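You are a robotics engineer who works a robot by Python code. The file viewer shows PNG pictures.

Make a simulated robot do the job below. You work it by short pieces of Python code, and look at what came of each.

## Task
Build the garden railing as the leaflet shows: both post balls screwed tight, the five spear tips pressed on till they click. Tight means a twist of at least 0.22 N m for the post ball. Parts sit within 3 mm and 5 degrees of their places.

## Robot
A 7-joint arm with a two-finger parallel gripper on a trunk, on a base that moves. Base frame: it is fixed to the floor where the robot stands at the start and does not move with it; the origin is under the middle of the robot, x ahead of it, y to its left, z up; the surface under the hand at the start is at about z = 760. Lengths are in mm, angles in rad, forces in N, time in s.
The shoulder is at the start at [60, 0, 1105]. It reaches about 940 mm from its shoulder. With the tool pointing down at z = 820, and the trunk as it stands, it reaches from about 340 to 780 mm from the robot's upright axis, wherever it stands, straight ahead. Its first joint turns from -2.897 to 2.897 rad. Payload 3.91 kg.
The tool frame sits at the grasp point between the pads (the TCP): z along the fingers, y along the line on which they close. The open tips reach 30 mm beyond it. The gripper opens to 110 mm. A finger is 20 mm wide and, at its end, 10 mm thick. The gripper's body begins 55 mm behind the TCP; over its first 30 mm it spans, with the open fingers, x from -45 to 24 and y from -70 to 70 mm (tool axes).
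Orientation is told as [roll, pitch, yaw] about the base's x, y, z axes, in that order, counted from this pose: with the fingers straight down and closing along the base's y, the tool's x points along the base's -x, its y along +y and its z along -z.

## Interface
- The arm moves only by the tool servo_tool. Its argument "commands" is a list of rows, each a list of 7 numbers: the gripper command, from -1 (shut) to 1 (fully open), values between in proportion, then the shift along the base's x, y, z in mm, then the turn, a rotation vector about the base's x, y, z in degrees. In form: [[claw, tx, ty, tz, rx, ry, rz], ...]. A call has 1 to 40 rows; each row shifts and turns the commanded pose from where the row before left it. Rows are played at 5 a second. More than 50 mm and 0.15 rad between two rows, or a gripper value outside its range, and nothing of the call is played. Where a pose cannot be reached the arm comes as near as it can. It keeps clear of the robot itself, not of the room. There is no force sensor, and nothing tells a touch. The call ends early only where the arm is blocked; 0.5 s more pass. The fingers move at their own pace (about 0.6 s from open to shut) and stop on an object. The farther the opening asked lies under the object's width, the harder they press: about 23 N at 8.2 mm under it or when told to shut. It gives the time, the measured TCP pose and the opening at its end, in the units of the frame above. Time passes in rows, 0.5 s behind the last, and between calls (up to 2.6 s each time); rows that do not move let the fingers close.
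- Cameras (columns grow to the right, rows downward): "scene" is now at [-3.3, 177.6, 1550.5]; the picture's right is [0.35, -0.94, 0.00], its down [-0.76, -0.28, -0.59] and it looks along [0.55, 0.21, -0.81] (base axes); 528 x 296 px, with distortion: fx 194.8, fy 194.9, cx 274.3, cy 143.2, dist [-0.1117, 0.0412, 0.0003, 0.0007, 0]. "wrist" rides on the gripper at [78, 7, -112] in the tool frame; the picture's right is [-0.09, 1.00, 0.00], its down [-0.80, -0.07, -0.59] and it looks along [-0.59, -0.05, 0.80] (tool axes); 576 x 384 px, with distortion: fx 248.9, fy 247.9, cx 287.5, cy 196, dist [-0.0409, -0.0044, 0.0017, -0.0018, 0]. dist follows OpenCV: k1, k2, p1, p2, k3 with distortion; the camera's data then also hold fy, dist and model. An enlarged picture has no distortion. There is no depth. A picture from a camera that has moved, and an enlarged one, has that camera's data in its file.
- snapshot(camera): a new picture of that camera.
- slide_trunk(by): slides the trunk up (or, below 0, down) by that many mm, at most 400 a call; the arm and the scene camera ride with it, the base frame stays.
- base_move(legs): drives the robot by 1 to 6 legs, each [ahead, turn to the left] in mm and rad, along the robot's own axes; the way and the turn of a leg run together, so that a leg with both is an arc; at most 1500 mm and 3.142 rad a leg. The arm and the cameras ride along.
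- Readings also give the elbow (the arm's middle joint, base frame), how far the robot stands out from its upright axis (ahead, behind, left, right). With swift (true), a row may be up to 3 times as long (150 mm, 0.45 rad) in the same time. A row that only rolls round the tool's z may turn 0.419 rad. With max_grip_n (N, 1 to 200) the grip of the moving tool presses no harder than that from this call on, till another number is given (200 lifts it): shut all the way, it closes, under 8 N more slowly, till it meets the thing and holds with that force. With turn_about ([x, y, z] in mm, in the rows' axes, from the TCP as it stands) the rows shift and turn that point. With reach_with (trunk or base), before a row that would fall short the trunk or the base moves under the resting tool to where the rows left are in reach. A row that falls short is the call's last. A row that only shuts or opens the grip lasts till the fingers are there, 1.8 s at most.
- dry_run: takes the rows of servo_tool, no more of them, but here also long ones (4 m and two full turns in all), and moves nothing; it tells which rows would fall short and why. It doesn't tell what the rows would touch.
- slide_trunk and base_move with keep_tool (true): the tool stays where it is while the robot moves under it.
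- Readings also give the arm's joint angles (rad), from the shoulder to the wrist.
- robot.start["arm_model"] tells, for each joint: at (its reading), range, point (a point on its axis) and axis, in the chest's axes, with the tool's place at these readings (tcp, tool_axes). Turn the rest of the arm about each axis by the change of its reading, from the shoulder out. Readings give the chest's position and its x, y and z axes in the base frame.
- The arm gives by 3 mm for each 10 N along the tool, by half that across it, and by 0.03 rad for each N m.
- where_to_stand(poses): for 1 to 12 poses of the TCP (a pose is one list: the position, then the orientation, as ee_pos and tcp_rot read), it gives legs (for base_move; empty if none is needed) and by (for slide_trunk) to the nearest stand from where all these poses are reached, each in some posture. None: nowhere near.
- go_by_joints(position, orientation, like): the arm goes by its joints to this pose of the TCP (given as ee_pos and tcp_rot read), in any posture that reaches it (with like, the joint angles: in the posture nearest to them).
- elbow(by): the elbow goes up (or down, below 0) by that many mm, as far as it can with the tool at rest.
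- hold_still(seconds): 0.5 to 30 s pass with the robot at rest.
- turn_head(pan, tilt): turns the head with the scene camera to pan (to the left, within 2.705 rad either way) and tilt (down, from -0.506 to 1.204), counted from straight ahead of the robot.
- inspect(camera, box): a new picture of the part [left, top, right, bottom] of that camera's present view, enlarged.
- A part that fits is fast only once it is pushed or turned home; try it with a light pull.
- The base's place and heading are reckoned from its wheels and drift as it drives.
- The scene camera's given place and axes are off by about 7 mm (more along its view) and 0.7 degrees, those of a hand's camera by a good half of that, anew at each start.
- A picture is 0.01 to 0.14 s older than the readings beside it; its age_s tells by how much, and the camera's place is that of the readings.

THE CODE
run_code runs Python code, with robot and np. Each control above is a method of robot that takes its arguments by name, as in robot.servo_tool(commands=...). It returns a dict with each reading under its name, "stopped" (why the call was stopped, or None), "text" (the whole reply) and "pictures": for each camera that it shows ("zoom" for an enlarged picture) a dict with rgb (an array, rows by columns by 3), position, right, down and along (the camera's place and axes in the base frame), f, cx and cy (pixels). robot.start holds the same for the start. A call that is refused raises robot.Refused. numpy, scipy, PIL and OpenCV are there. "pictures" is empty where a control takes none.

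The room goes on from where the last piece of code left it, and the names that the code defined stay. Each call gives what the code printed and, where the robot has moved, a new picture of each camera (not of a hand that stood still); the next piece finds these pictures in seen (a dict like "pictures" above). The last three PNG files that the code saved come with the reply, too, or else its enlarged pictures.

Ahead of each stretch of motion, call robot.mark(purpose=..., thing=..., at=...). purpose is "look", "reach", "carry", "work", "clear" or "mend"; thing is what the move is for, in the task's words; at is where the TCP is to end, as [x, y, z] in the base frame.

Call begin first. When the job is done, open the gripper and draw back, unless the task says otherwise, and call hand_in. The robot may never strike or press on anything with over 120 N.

Request:
begin()

```text
The code runs in /workdir/runs/start0.
time_s: 0.0
ee_pos: [485.6, -0.6, 1086.7]
tcp_rot: [0.0, 0.0, 0.001]
opening: 110.0
joint angles: [0.009, 0.222, 0.009, 1.981, -0.002, 0.939, 0.002]
elbow: [183.1, 3.3, 1470.4]
trunk travel left (down, up): [-550.0, 60.0]
robot x, y, heading: [2.0, 0.2, 0.003]
stands out: [530.0, 250.0, 268.0, 258.0]
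chest position: [0.4, 0.4, 1104.7]
chest axes: [[1.0, 0.0, 0.0], [0.0, 1.0, -0.0001], [0.0, 0.0001, 1.0]]
head pan, tilt: [0.36, 0.939]
at 0 s; pictures: scene, wrist
```

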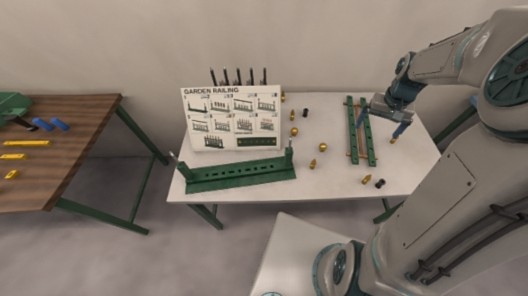

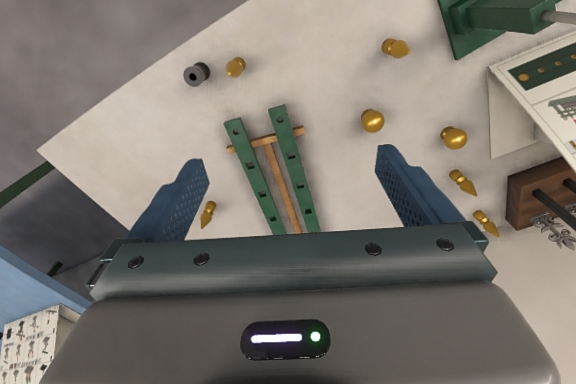

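```python
from PIL import Image
import json
print({k:v for k,v in robot.start.items() if k not in ('pictures','text')})
for k,p in robot.start['pictures'].items():
    print(k,{a:b for a,b in p.items() if a!='rgb'})
def zoom(cam,box,name=None):
    r=robot.inspect(camera=cam,box=box)
    p=r['pictures']['zoom']
    if name: Image.fromarray(p['rgb']).save(name)
    return p
z1=zoom('scene',[175,80,290,160],'a.png')
print({a:b for a,b in z1.items() if a!='rgb'}, z1['rgb'].shape)
z2=zoom('scene',[160,50,430,210],'b.png')
```

```text
{'stopped': None, 'time_s': 0.0, 'ee_pos': [485.6, -0.6, 1086.7], 'tcp_rot': [0.0, 0.0, 0.001], 'opening': 110.0, 'joint angles': [0.009, 0.222, 0.009, 1.981, -0.002, 0.939, 0.002], 'elbow': [183.1, 3.3, 1470.4], 'trunk travel left (down, up)': [-550.0, 60.0], 'robot x, y, heading': [2.0, 0.2, 0.003], 'stands out': [530.0, 250.0, 268.0, 258.0], 'chest position': [0.4, 0.4, 1104.7], 'chest axes': [[1.0, 0.0, 0.0], [0.0, 1.0, -0.0001], [0.0, 0.0001, 1.0]], 'head pan, tilt': [0.36, 0.939], 'arm_model': {'at': [0.0089, 0.22253, 0.00908, 1.9806, -0.00227, 0.93829, 0.00122], 'range': [[-2.86234, 2.86234], [-1.46608, 2.05949], [-2.56563, 2.56563], [0.03491, 2.56563], [-2.86234, 2.86234], [-2.00713, 2.00713], [-3.00197, 3.00197]], 'point': [[60.0, -0.1, -159.9], [60.0, -0.1, 0.1], [85.1, -0.3, 111.3], [180.7, -0.9, 362.4], [293.3, -0.8, 326.7], [485.3, -0.5, 186.0], [485.3, -0.5, 116.0]], 'axis': [[0.0, 0.0001, -1.0], [0.009, 1.0, 0.0001], [0.2206, -0.0021, 0.9754], [0.0001, 1.0, 0.0021], [0.8067, 0.0011, -0.591], [-0.0013, 1.0, 0.0002], [0.0002, 0.0002, -1.0]], 'slides': [False, False, False, False, False, False, False], 'tcp': [485.4, -0.5, -19.0], 'tool_axes': [[-1.0, 0.0, -0.0002], [0.0, 1.0, 0.0002], [0.0002, 0.0002, -1.0]]}}
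scene {'position': array([  -3.3,  177.6, 1550.5]), 'right': array([ 3.514e-01, -9.362e-01,  1.000e-04]), 'down': array([-0.7554, -0.2836, -0.5907]), 'along': array([ 0.5531,  0.2075, -0.8069]), 'f': 194.8, 'cx': 274.3, 'cy': 143.2, 'fy': 194.9, 'dist': array([-0.1117,  0.0412,  0.0003,  0.0007,  0.    ]), 'model': 'radial', 'age_s': 0.076}
wrist {'position': array([ 406.6,    5.7, 1196.9]), 'right': array([ 0.0872,  0.9962, -0.0013]), 'down': array([ 0.801 , -0.0694,  0.5945]), 'along': array([ 0.5922, -0.0528, -0.8041]), 'f': 248.9, 'cx': 287.5, 'cy': 196.0, 'fy': 247.9, 'dist': array([-0.0409, -0.0044,  0.0017, -0.0018,  0.    ]), 'model': 'radial', 'age_s': 0.083}
{'position': array([  -3.3,  177.6, 1550.5]), 'right': array([ 3.514e-01, -9.362e-01,  1.000e-04]), 'down': array([-0.7554, -0.2836, -0.5907]), 'along': array([ 0.5531,  0.2075, -0.8069]), 'f': 695.2, 'cx': 420.0, 'cy': 234.5, 'age_s': 0.076} (296, 528, 3)
at 0 s; pictures: a.png, b.png
```

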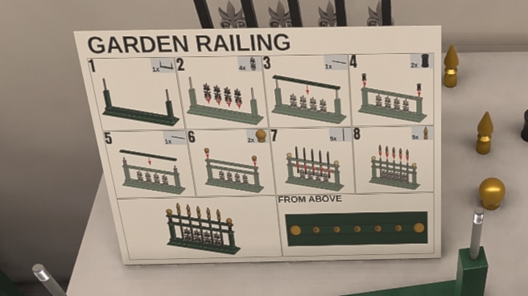

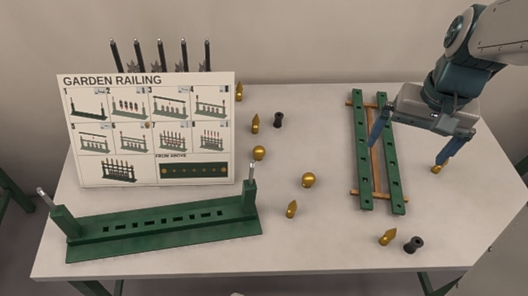

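```python
def up(p,name,s=2):
    im=Image.fromarray(p['rgb']); im.resize((int(im.width*s),int(im.height*s)),Image.LANCZOS).save(name)
up(zoom('scene',[181,91,233,118]),'a.png')
up(zoom('scene',[229,90,281,118]),'b.png')
up(zoom('scene',[185,112,237,138]),'c.png')
```

```text
at 0 s; pictures: a.png, b.png, c.png
```

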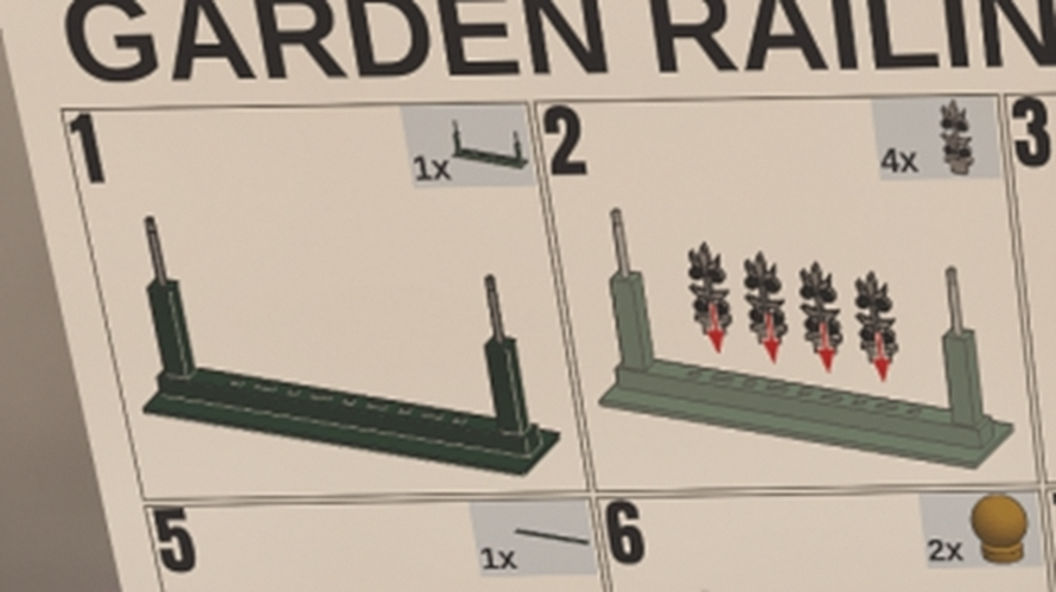

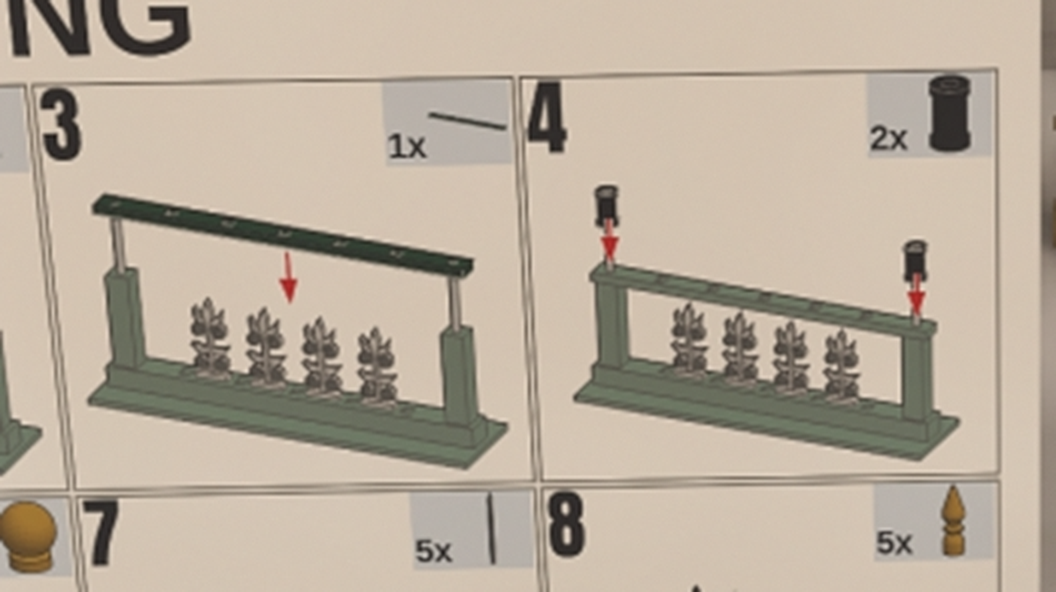

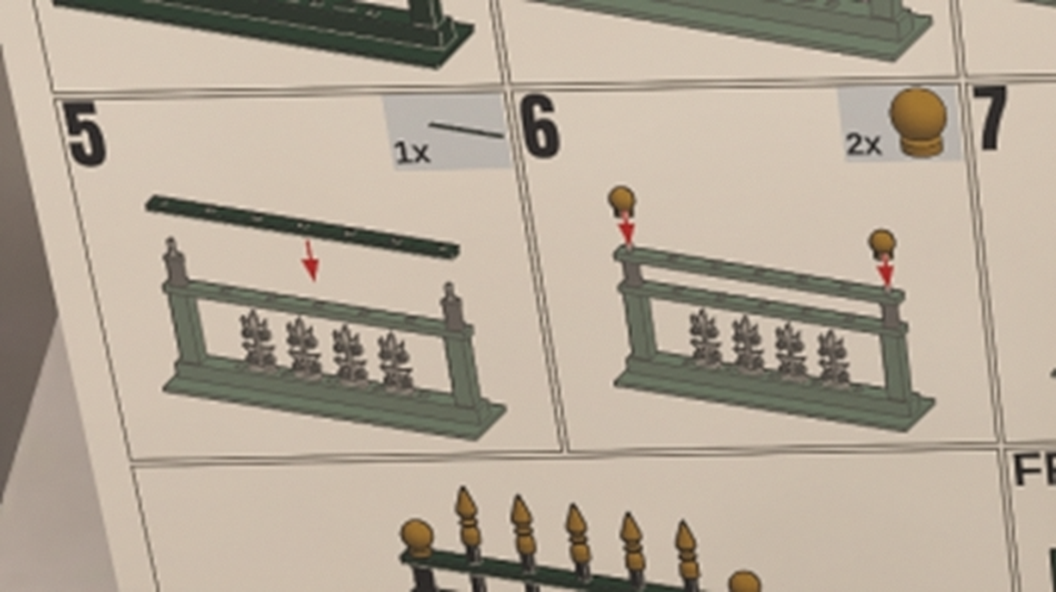

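```python
up(zoom('scene',[230,112,282,138]),'a.png')
up(zoom('scene',[186,130,238,156]),'b.png')
up(zoom('scene',[230,130,282,156]),'c.png')
```

```text
at 0 s; pictures: a.png, b.png, c.png
```

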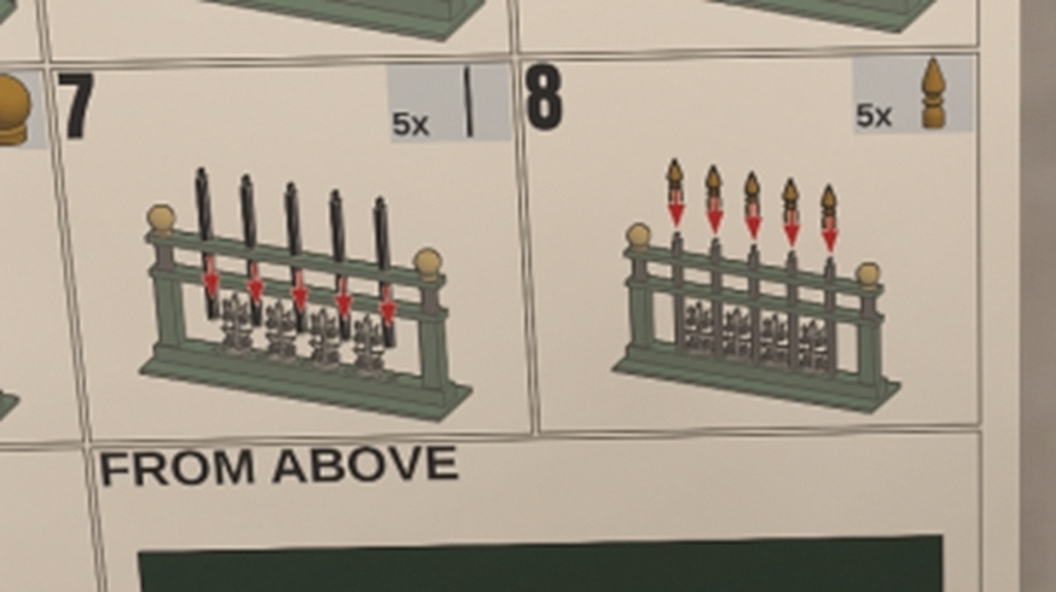

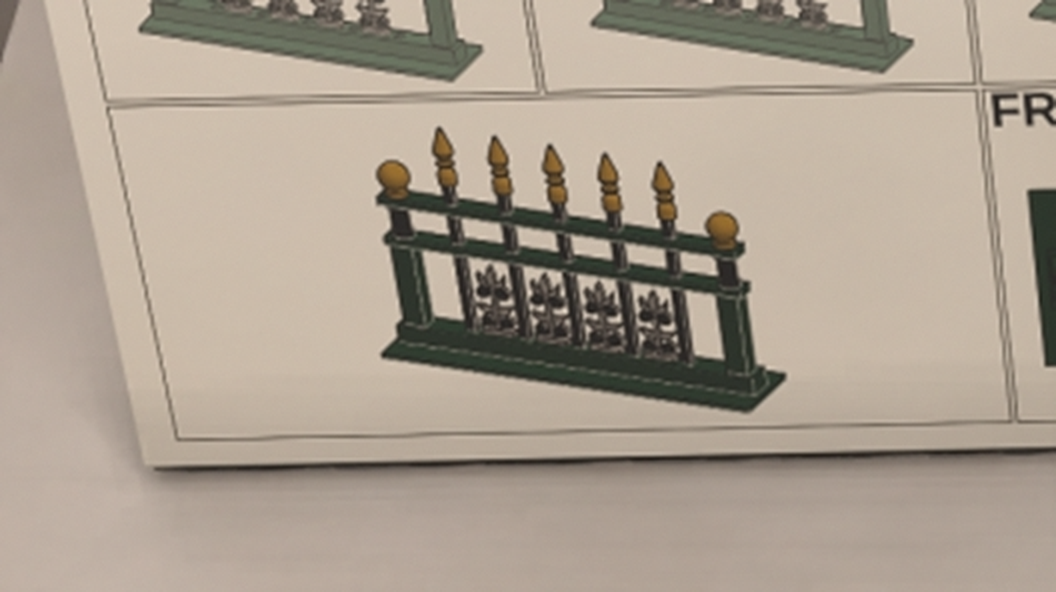

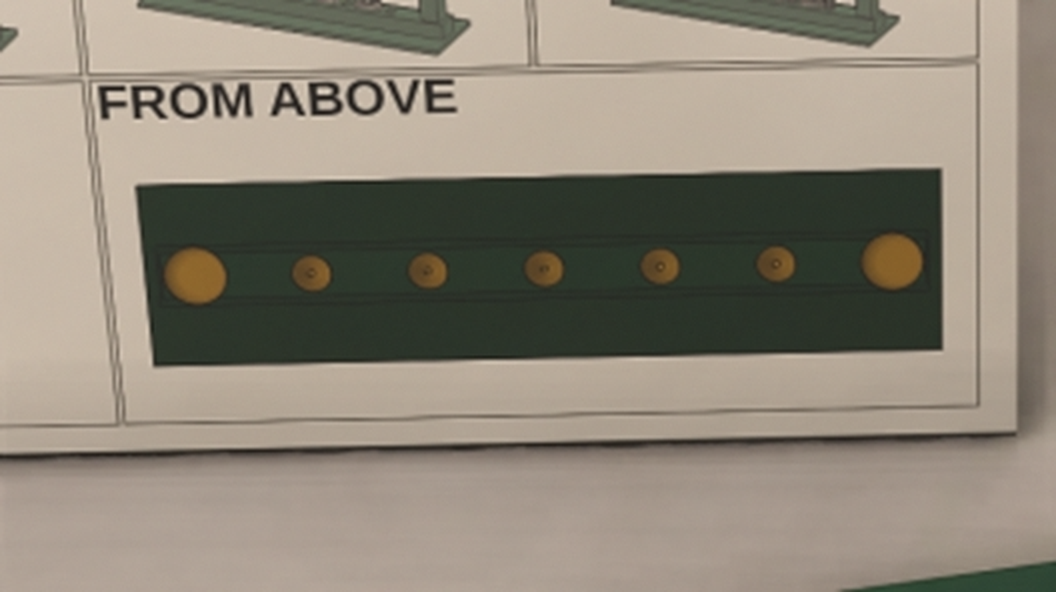

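```python
Z={}
Z['base0']=zoom('scene',[160,130,310,205]);up(Z['base0'],'a.png')
Z['mid0']=zoom('scene',[265,85,355,175]);up(Z['mid0'],'b.png')
Z['rail0']=zoom('scene',[330,88,430,195]);up(Z['rail0'],'c.png')
```

```text
at 0 s; pictures: a.png, b.png, c.png
```

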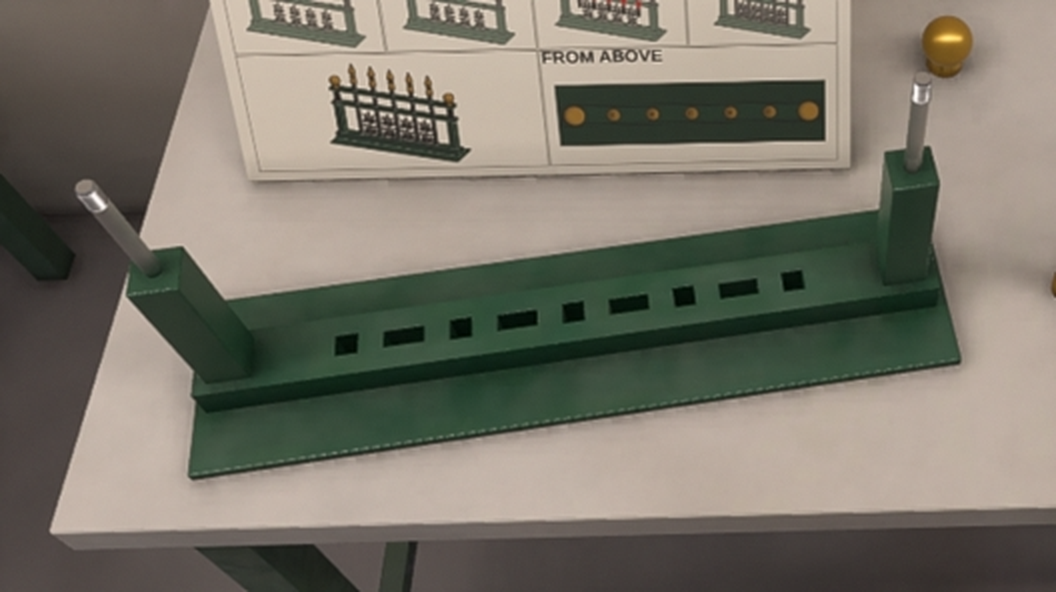

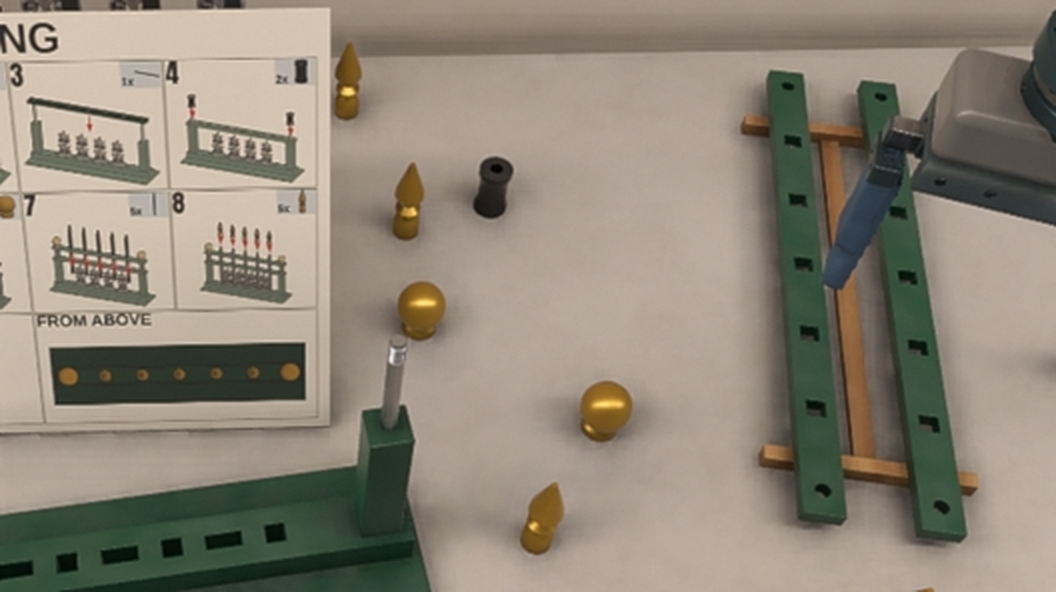

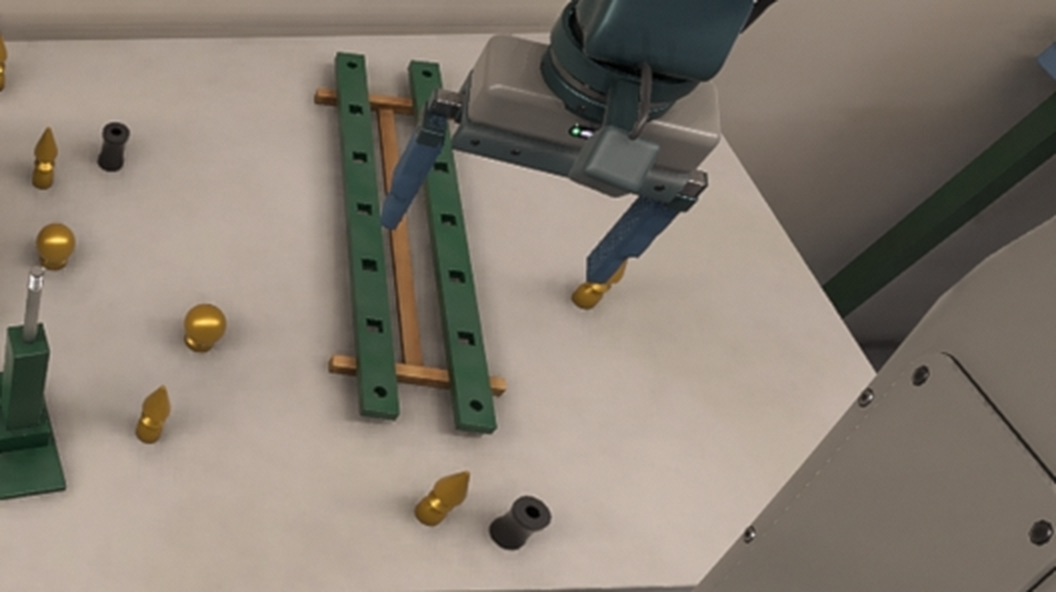

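```python
Z['rack0']=zoom('scene',[200,58,290,105]);up(Z['rack0'],'a.png')
Z['w0']=zoom('wrist',[400,0,576,260]);up(Z['w0'],'b.png')
Z['w1']=zoom('wrist',[160,40,340,240]);up(Z['w1'],'c.png')
```

```text
at 0 s; pictures: a.png, b.png, c.png
```

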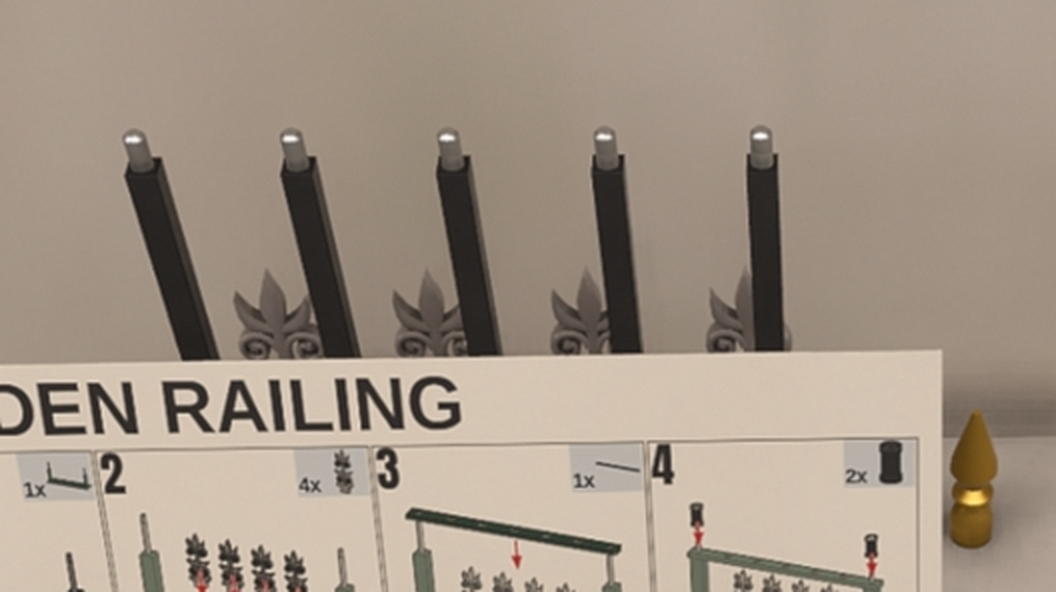

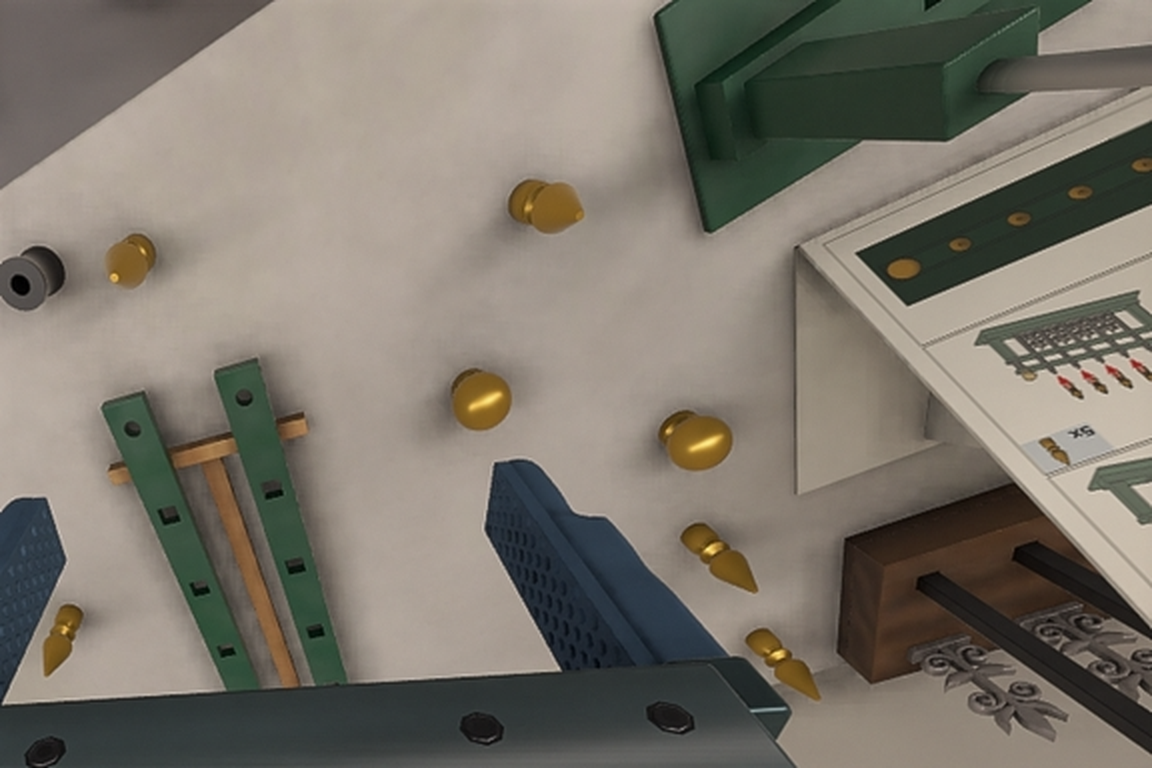

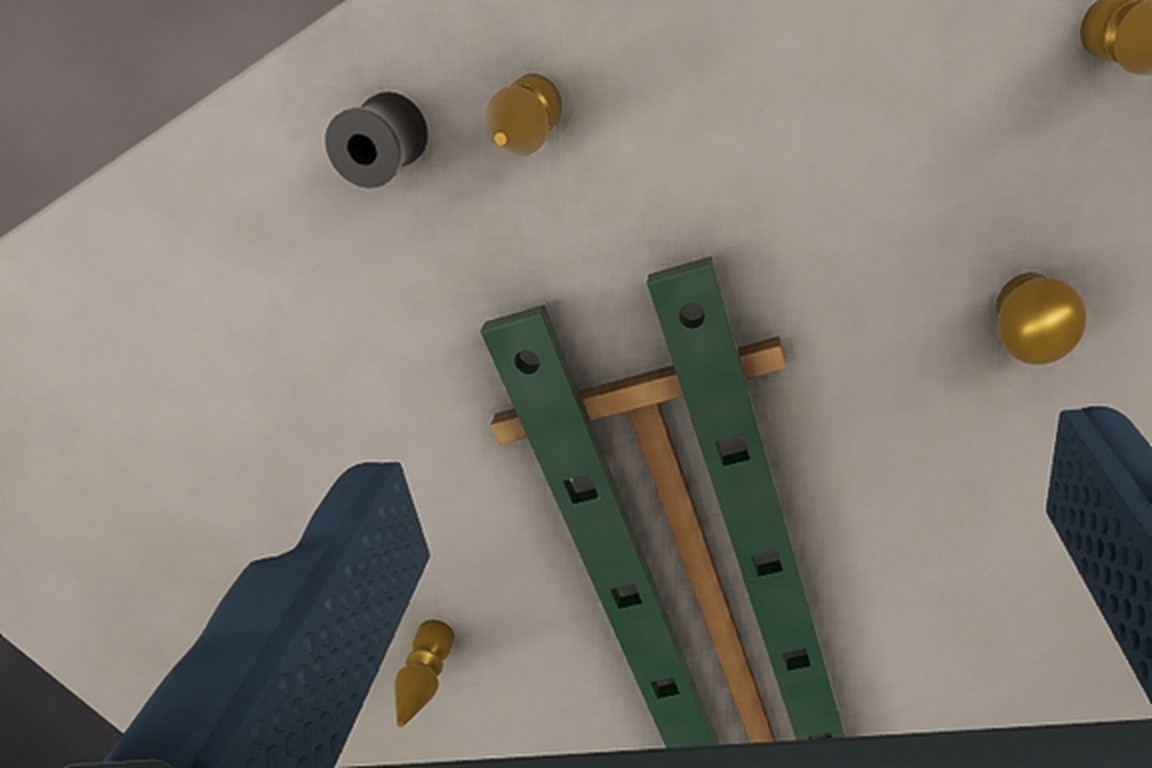

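```python
import cv2
from scipy.spatial.transform import Rotation as Rot
from scipy.optimize import least_squares
np.set_printoptions(precision=2,suppress=True,linewidth=150)
def camR(p): return np.array([p['right'],p['down'],p['along']],float).T
def ray(p,u,v):
    fy=p.get('fy',p['f'])
    if 'dist' in p and p['dist'] is not None:
        K=np.array([[p['f'],0,p['cx']],[0,fy,p['cy']],[0,0,1.]])
        x,y=cv2.undistortPointsIter(np.array([[[u,v]]],float),K,np.array(p['dist'],float),None,None,(3,50,1e-9))[0,0]
    else: x,y=(u-p['cx'])/p['f'],(v-p['cy'])/fy
    d=camR(p)@np.array([x,y,1.]); return np.array(p['position'],float),d/np.linalg.norm(d)
def hit(p,u,v,z):
    o,d=ray(p,u,v); return o+d*(z-o[2])/d[2]
def tri(*obs):
    A=np.zeros((3,3));b=np.zeros(3);rs=[]
    for p,u,v in obs:
        o,d=ray(p,u,v);M=np.eye(3)-np.outer(d,d);A+=M;b+=M@o;rs.append((o,M))
    X=np.linalg.solve(A,b);return X,[round(float(np.linalg.norm(M@(X-o))),1) for o,M in rs]
def h(u): return (u+.5)/2-.5
def o2(n,u,v): return (Z[n],h(u),h(v))
pts={
 'tipA apex':[o2('mid0',556,484),o2('w0',579,213)],
 'tipB apex':[o2('mid0',413,163),o2('w0',756,590)],
 'tipC apex':[o2('mid0',350,42),o2('w0',819,697)],
 'tipD apex':[o2('rail0',467,474),o2('w1',500,138)],
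 'ball1':[o2('mid0',606,406),o2('w0',481,401)],
 'ball2':[o2('mid0',421,305),o2('w0',699,442)],
 'spacer top':[o2('rail0',532,513),o2('w1',362,149)],
 'rail1 hole':[o2('rail0',380,392),o2('w1',692,315)],
 'rail2 hole':[o2('rail0',476,405),o2('w1',527,361)],
 'rail1 sq':[o2('rail0',374,325),o2('w1',733,450)],
 'base corner':[o2('base0',960,360),o2('w0',655,18)],
 'leaflet corner':[o2('base0',850,167),o2('w0',799,247)],
}
for k,o in pts.items(): print(k,*tri(*o))
for k,(u,v) in {'baseFL':(190,475),'baseFR':(960,360),'tableFL':(52,530),'tableF':(1050,508),'leafL':(250,181),'leafR':(850,167)}.items(): print(k,hit(Z['base0'],h(u),h(v),760))
for k,(u,v) in {'tblBR':(660,33),'tblR':(875,372),'tblF':(690,586)}.items(): print(k,hit(Z['rail0'],h(u),h(v),760))
```

```text
tipA apex [458.09 161.25 844.78] [8.7, 8.7]
tipB apex [717.87 344.56 832.01] [11.6, 11.6]
tipC apex [845.23 444.18 828.06] [13.2, 13.2]
tipD apex [458.91 -67.8  861.25] [4.1, 4.1]
ball1 [568.86 141.54 794.  ] [10.0, 10.0]
ball2 [618.14 300.35 784.11] [11.4, 11.4]
spacer top [ 461.83 -125.55  832.84] [2.9, 2.9]
rail1 hole [541.43 -11.71 814.53] [7.1, 7.1]
rail2 hole [546.53 -81.68 831.47] [5.0, 5.0]
rail1 sq [606.54   1.31 816.39] [8.7, 8.7]
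base corner [383.69 214.7  766.77] [8.5, 8.5]
leaflet corner [500.14 333.54 764.15] [9.6, 9.6]
baseFL [149.7  647.29 760.  ]
baseFR [393.17 221.69 760.  ]
tableFL [ 91.3  704.46 760.  ]
tableF [317.22 141.4  760.  ]
leafL [349.04 741.2  760.  ]
leafR [512.41 340.76 760.  ]
tblBR [1222.38 -276.29  760.  ]
tblR [ 768.45 -444.98  760.  ]
tblF [ 486.47 -274.16  760.  ]
at 0 s; pictures: none, as the robot has not moved
```

```python
Z['w2']=zoom('wrist',[480,130,576,270]);up(Z['w2'],'a.png')
Z['fl0']=zoom('scene',[150,170,430,296]);up(Z['fl0'],'b.png')
Z['sc0']=zoom('scene',[0,0,528,296]);up(Z['sc0'],'c.png')
nn=np.array([0.927,0.374]);tt=np.array([-0.374,0.927])
def nt(X): return np.array([X[:2]@nn,X[:2]@tt,X[2]])
for k,o,z in [('tipA',o2('mid0',537,541),760),('tipA w',o2('w0',530,200),760),('tipB',o2('mid0',406,230),760),('tipB w',o2('w0',695,536),760),
  ('tipC',o2('mid0',346,110),760),('tipC w',o2('w0',761,640),760),('tipD',o2('rail0',430,514),760),('tipD w',o2('w1',538,97),760),('tipE',o2('rail0',586,297),760),('tipE w',o2('w1',435,635),760),
  ('sp1',o2('rail0',508,533),760),('sp1 w',o2('w1',394,127),760),('sp2',o2('mid0',490,206),760),
  ('ball1',o2('mid0',599,428),760),('ball2',o2('mid0',421,327),760),
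  ('rail1 a',o2('rail0',380,392),785),('rail1 b',o2('rail0',351,65),785),('rail2 a',o2('rail0',476,405),785),('rail2 b',o2('rail0',427,73),785),
  ('rack corner w',o2('w0',840,652),760),('rack corner w',o2('w0',875,682),760)]:
    X=hit(*o,z);print(k,X,nt(X))
```

```text
tipA [469.92 167.74 760.  ] [498.35 -20.26 760.  ]
tipA w [454.37 159.01 760.  ] [480.67 -22.53 760.  ]
tipB [727.28 347.32 760.  ] [804.09  49.97 760.  ]
tipB w [701.61 329.93 760.  ] [773.78  43.44 760.  ]
tipC [853.32 445.7  760.  ] [957.72  94.02 760.  ]
tipC w [821.16 425.34 760.  ] [920.29  87.18 760.  ]
tipD [477.51 -72.49 760.  ] [ 415.54 -245.79  760.  ]
tipD w [459.76 -75.91 760.  ] [ 397.81 -242.32  760.  ]
tipE [ 766.81 -194.43  760.  ] [ 638.12 -467.03  760.  ]
tipE w [ 737.51 -196.26  760.  ] [ 610.27 -457.76  760.  ]
sp1 [ 482.7  -134.78  760.  ] [ 397.05 -305.47  760.  ]
sp1 w [ 465.58 -139.25  760.  ] [ 379.51 -303.21  760.  ]
sp2 [780.42 287.16 760.  ] [830.85 -25.68 760.  ]
ball1 [582.29 147.25 760.  ] [594.85 -81.28 760.  ]
ball2 [629.24 303.67 760.  ] [696.88  46.17 760.  ]
rail1 a [566.87 -12.83 785.  ] [ 520.69 -223.9   785.  ]
rail1 b [999.42  68.79 785.  ] [ 952.19 -310.01  785.  ]
rail2 a [582.8  -93.05 785.  ] [ 505.46 -304.23  785.  ]
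rail2 b [1015.76  -13.29  785.  ] [ 936.64 -392.22  785.  ]
rack corner w [842.66 503.87 760.  ] [969.6  151.93 760.  ]
rack corner w [885.91 555.05 760.  ] [1028.83  183.2   760.  ]
at 0 s; pictures: a.png, b.png, c.png
```

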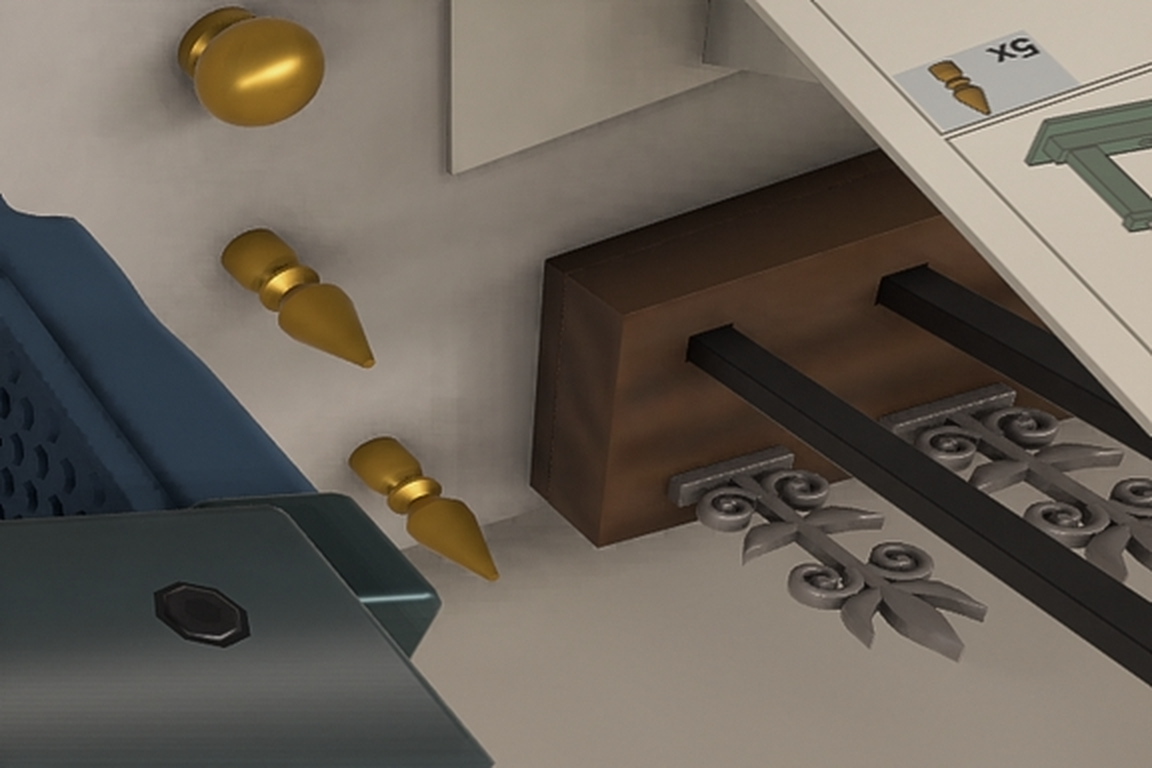

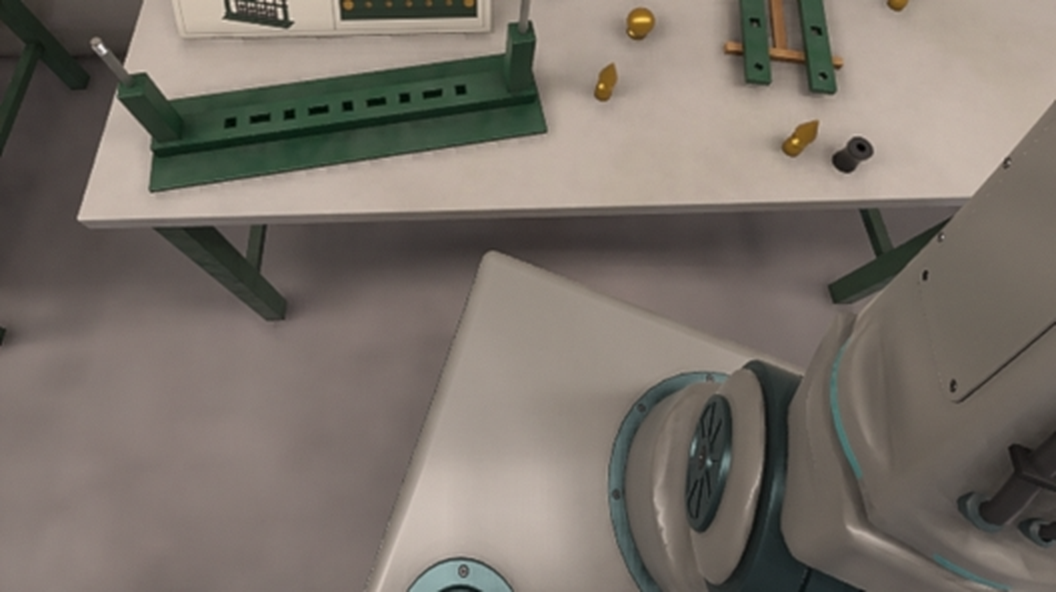

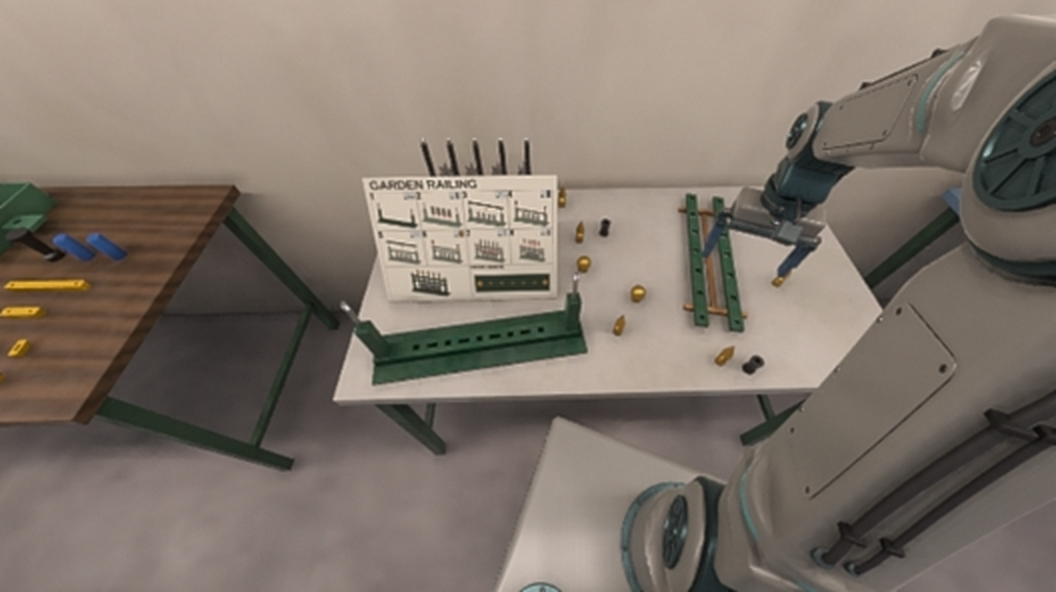

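```python
def proj(p,X,dR=None,dT=None):
    R=camR(p);o=np.array(p['position'],float)
    if dR is not None: o=o+R@dT; R=R@Rot.from_rotvec(dR).as_matrix()
    c=R.T@(np.asarray(X,float)-o); return np.array([p['cx']+p['f']*c[0]/c[2],p['cy']+p.get('fy',p['f'])*c[1]/c[2]])
def corr(p,dR,dT):
    q=dict(p);R=camR(p);q['position']=np.array(p['position'])+R@dT;R=R@Rot.from_rotvec(dR).as_matrix()
    q['right'],q['down'],q['along']=R.T;return q
P=dict(pts)
P['tipE apex']=[o2('w1',401,724),o2('rail0',632,252)]; del P['tipE apex']
T={'tipA':[o2('mid0',537,540),o2('w0',530,200)],'base corner':pts['base corner'],'leaflet corner':pts['leaflet corner']}
P['bar1 top']=[o2('rack0',761,128)]; del P['bar1 top']
P['orn1 tip']=[o2('rack0',745,266),o2('w2',960,657)]
P['post sh']=[o2('base0',936,183),o2('w0',945,64)]
P['base corner2']=[o2('rail0',64,488),o2('w0',655,18)]
P['rail1 sq2']=[o2('rail0',369,264),o2('w1',767,563)]
P['rail1 sq3']=[o2('rail0',364,208),o2('w1',797,659)]
P['rail2 sq1']=[o2('rail0',466,338),o2('w1',581,488)]
P['rail2 sq2']=[o2('rail0',457,276),o2('w1',626,596)]
P['rail2 sq3']=[o2('rail0',449,218),o2('w1',665,687)]
names=list(P)
X0=np.array([tri(*P[k])[0] for k in names])
iw=lambda p: abs(p['position'][2]-1196.9)<5
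def res(x):
    X=x[12:].reshape(-1,3);r=[]
    for k,Xk in zip(names,X):
        for p,u,v in P[k]:
            c=x[6:12] if iw(p) else x[:6]
            r+=list((proj(p,Xk,c[:3],c[3:])-[u,v])/p['f']/0.001)
    r+=list(x[:3]/0.007)+list(x[3:6]/4.5)+list(x[6:9]/0.004)+list(x[9:12]/2.5)
    r+=[(X[names.index('leaflet corner')][2]-762)/3,(X[names.index('base corner')][2]-764)/3]
    zs=[X[i][2] for i,k in enumerate(names) if k.startswith('rail')]
    r+=list((np.array(zs)-np.mean(zs))/.5)
    return np.array(r)
s=least_squares(res,np.r_[np.zeros(12),X0.ravel()],loss='soft_l1')
print(np.degrees(s.x[:3]),s.x[3:6],np.degrees(s.x[6:9]),s.x[9:12],s.cost)
for k,X in zip(names,s.x[12:].reshape(-1,3)): print(k,X,nt(X))
cs=s.x[:6];cw=s.x[6:12]
def S(n): 
    p=Z[n];c=cw if iw(p) else cs
    return corr(p,c[:3],c[3:])
for k,(u,v,z) in {'tblFL':(335,400,760),'tblF':(815,386,760),'tblBR':(812,187,760),'tblB':(620,188,760),'brownFR':(78,420,760),'brownBR':(234,185,760),'legL':(440,452,0),'legR':(745,442,0),'wall':(200,315,0),'brownleg':(290,465,0),'brownlegB':(333,326,0),'plate':(556,417,700),'plate':(556,417,750)}.items():
    X=hit(S('sc0'),h(u),h(v),z);print(k,X,nt(X))
for k,(u,v,z) in {'rack b':(546,260,760),'rack b2':(531,484,760)}.items():
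    X=hit(S('w2'),h(u),h(v),z);print(k,X,nt(X))
```

```text
[-1.16  0.13  0.08] [ 2.   -0.61  3.77] [-0.11  0.13  0.03] [ 0.21  0.49 -3.81] 6.640366405796547
tipA apex [452.81 159.57 837.1 ] [479.43 -21.43 837.1 ]
tipB apex [701.52 335.37 837.29] [775.74  48.51 837.29]
tipC apex [819.83 428.87 836.97] [920.38  90.95 836.97]
tipD apex [462.12 -78.36 831.79] [ 399.08 -245.47  831.79]
ball1 [565.64 139.59 783.08] [576.56 -82.15 783.08]
ball2 [608.35 295.33 783.62] [674.39  46.25 783.62]
spacer top [ 466.47 -141.25  798.54] [ 379.59 -305.4   798.54]
rail1 hole [549.92 -19.11 781.22] [ 502.63 -223.39  781.22]
rail2 hole [565.13 -98.91 781.25] [ 486.88 -303.05  781.25]
rail1 sq [619.98  -5.68 781.23] [ 572.6  -237.14  781.23]
base corner [377.26 213.   760.03] [429.38  56.35 760.03]
leaflet corner [492.67 329.95 762.44] [580.1  121.6  762.44]
orn1 tip [805.63 541.13 901.78] [949.2  200.32 901.78]
post sh [407.97 251.09 906.75] [472.09  80.18 906.75]
base corner2 [377.12 214.31 757.29] [429.74  57.62 757.29]
rail1 sq2 [689.89   7.5  781.23] [ 642.33 -251.07  781.23]
rail1 sq3 [759.7   21.24 781.24] [ 712.19 -264.44  781.24]
rail2 sq1 [634.84 -85.54 781.22] [ 556.5  -316.73  781.22]
rail2 sq2 [705.18 -72.47 781.21] [ 626.59 -330.92  781.21]
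rail2 sq3 [775.07 -59.06 781.24] [ 696.4  -344.62  781.24]
tblFL [ 80.34 689.11 760.  ] [332.2  608.76 760.  ]
tblF [ 474.07 -278.07  760.  ] [ 335.47 -435.07  760.  ]
tblBR [1184.65 -297.89  760.  ] [ 986.76 -719.2   760.  ]
tblB [962.9  281.04 760.  ] [997.71 -99.6  760.  ]
brownFR [-140.63 1162.01  760.  ] [ 304.23 1129.78  760.  ]
brownBR [ 539.93 1453.27  760.  ] [1044.03 1145.25  760.  ]
legL [133.49 666.18   0.  ] [372.9  567.62   0.  ]
legR [ 587.72 -446.81    0.  ] [ 377.71 -634.      0.  ]
wall [ 269.76 2070.43    0.  ] [1024.41 1818.4     0.  ]
brownleg [-107.58 1180.53    0.  ] [ 341.79 1134.59    0.  ]
brownlegB [ 445.82 1425.21    0.  ] [ 946.3  1154.44    0.  ]
plate [215.13 233.54 750.  ] [286.77 136.03 750.  ]
rack b [716.77 458.57 760.  ] [835.95 157.02 760.  ]
rack b2 [846.41 509.3  760.  ] [975.1  155.57 760.  ]
at 0 s; pictures: none, as the robot has not moved
```

```python
def vert(p,u,v,xy):
    o,d=ray(p,u,v);t=(np.array(xy[:2])-o[:2])@d[:2]/(d[:2]@d[:2]);X=o+t*d;return X,np.linalg.norm(X[:2]-xy[:2])
w2=S('w2');rk=S('rack0')
c=hit(w2,h(546),h(260),760);X,e=vert(w2,h(624),h(314),c);print('rack top',X,e);zr=X[2]
b1=hit(w2,h(710),h(342),zr);b2=hit(w2,h(900),h(285),zr);print(nt(b1),nt(b2))
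X,e=vert(rk,h(761),h(128),b1);print('bar top',X,e);zb=X[2]
for u,v in [(761,128),(605,129),(449,130),(291,130),(134,131)]: print('bar',nt(hit(rk,h(u),h(v),zb)))
for u,v in [(745,266),(587,268),(427,269),(267,270)]: print('orn',nt(hit(rk,h(u),h(v),902)))
print('orn foot',nt(hit(w2,h(668),h(480),zr)),nt(hit(w2,h(780),h(448),zr)))
# leaflet
b0=S('base0');sc=S('sc0')
L=hit(b0,h(250),h(181),761);Rr=hit(b0,h(850),h(167),761);print('leaflet bottom',nt(L),nt(Rr))
e=(L-Rr)/np.linalg.norm(L-Rr)
o,d=ray(rk,h(941),h(351));t=(Rr-o)@e/(d@e);print('leaflet top right',nt(o+t*d))
o,d=ray(sc,h(362),h(178));t=(L-o)@e/(d@e);print('leaflet top left',nt(o+t*d))
print('leaflet foot',nt(hit(S('w0'),h(797),h(493),760)))
for k,(u,v) in {'FL':(190,475),'FR':(960,360)}.items(): print(k,nt(hit(b0,h(u),h(v),763)))
for k,(u,v) in {'postL':(154,270),'postR':(914,165)}.items(): print(k,nt(hit(b0,h(u),h(v),906)))
for k,(u,v,u2,v2) in {'postL':(154,270,86,186),'postR':(914,165,923,79)}.items(): print(k,vert(b0,h(u2),h(v2),hit(b0,h(u),h(v),906)))
def fromnt(n,t,z): return np.r_[n*nn+t*tt,z]
hd=np.arctan2(nn[1],nn[0]);print(hd)
print(robot.where_to_stand(poses=[list(fromnt(950,200,900))+[0,0,hd+np.pi/2],list(fromnt(950,450,900))+[0,0,hd+np.pi/2]]))
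print(robot.where_to_stand(poses=[list(fromnt(950,200,900))+[0,0,hd],list(fromnt(950,450,900))+[0,0,hd],list(fromnt(450,300,900))+[0,0,hd]]))
```

```text
rack top [716.48 458.76 800.39] 0.34389333589083976
[866.7  188.66 800.39] [868.17 250.65 800.39]
bar top [ 733.93  498.36 1026.68] 1.1694960112805062
bar [ 866.74  187.49 1026.68]
bar [ 867.63  249.94 1026.68]
bar [ 868.51  312.31 1026.68]
bar [ 870.1   375.5  1026.68]
bar [ 871.    438.16 1026.68]
orn [948.62 200.33 902.  ]
orn [948.99 274.17 902.  ]
orn [950.14 348.87 902.  ]
orn [951.28 423.48 902.  ]
orn foot [944.43 180.52 800.39] [944.8  221.06 800.39]
leaflet bottom [578.73 545.74 761.  ] [579.47 121.3  761.  ]
leaflet top right [ 725.15  121.55 1027.91]
leaflet top left [ 729.55  546.   1026.41]
leaflet foot [771.25 121.84 760.  ]
FL [363.75 535.11 763.  ]
FR [427.59  56.92 763.  ]
postL [427.12 515.58 906.  ]
postR [485.27  91.85 906.  ]
postL (array([204.11, 637.82, 991.4 ]), np.float64(0.9167218277149614))
postR (array([415.69, 267.47, 988.98]), np.float64(0.6316285852618486))
0.3834786886267462
{'stopped': None, 'text': 'legs: [[0.0, 1.19], [403.9, 0.0], [0.0, -1.452]]\nby: 0.0', 'legs': [[0.0, 1.19], [403.9, 0.0], [0.0, -1.452]], 'by': 0.0, 'pictures': {}}
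{'stopped': None, 'text': 'legs: [[0.0, 0.927], [375.0, 0.0], [0.0, -0.665]]\nby: -300.0', 'legs': [[0.0, 0.927], [375.0, 0.0], [0.0, -0.665]], 'by': -300.0, 'pictures': {}}
at 0 s; pictures: scene, wrist
```

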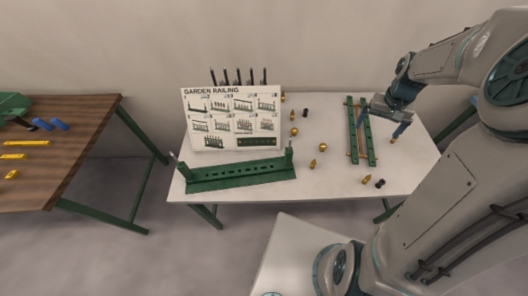

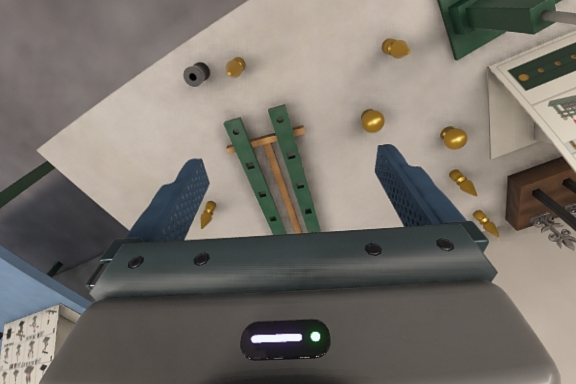

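```python
f0=S('fl0')
ring=[(612,500),(612,450),(630,405),(665,381),(710,372),(622,550),(645,588)]
def rr(x): return [np.linalg.norm(hit(f0,h(u),h(v),x[0])[:2]-[62,0])-x[1] for u,v in ring]
s2=least_squares(rr,[700,80]);print(s2.x,s2.fun)
for z in (s2.x[0],): 
    for u,v in [(490,250),(750,360),(367,590),(464,558),(408,590),(513,590)]: print(hit(f0,h(u),h(v),z))
Z['wall0']=zoom('scene',[70,85,200,185]);up(Z['wall0'],'a.png')
Z['hand0']=zoom('scene',[345,45,455,150]);up(Z['hand0'],'b.png')
Z['wall1']=zoom('wrist',[0,130,150,330]);up(Z['wall1'],'c.png')
```

```text
[915.09  81.18] [-1.56 -0.93 -0.07 -2.3   0.59  2.04  2.24]
[171.47 220.51 915.09]
[162.6  -12.77 915.09]
[-81.93 223.59 915.09]
[-41.29 165.29 915.09]
[-71.77 196.3  915.09]
[-45.72 126.38 915.09]
at 0 s; pictures: a.png, b.png, c.png
```

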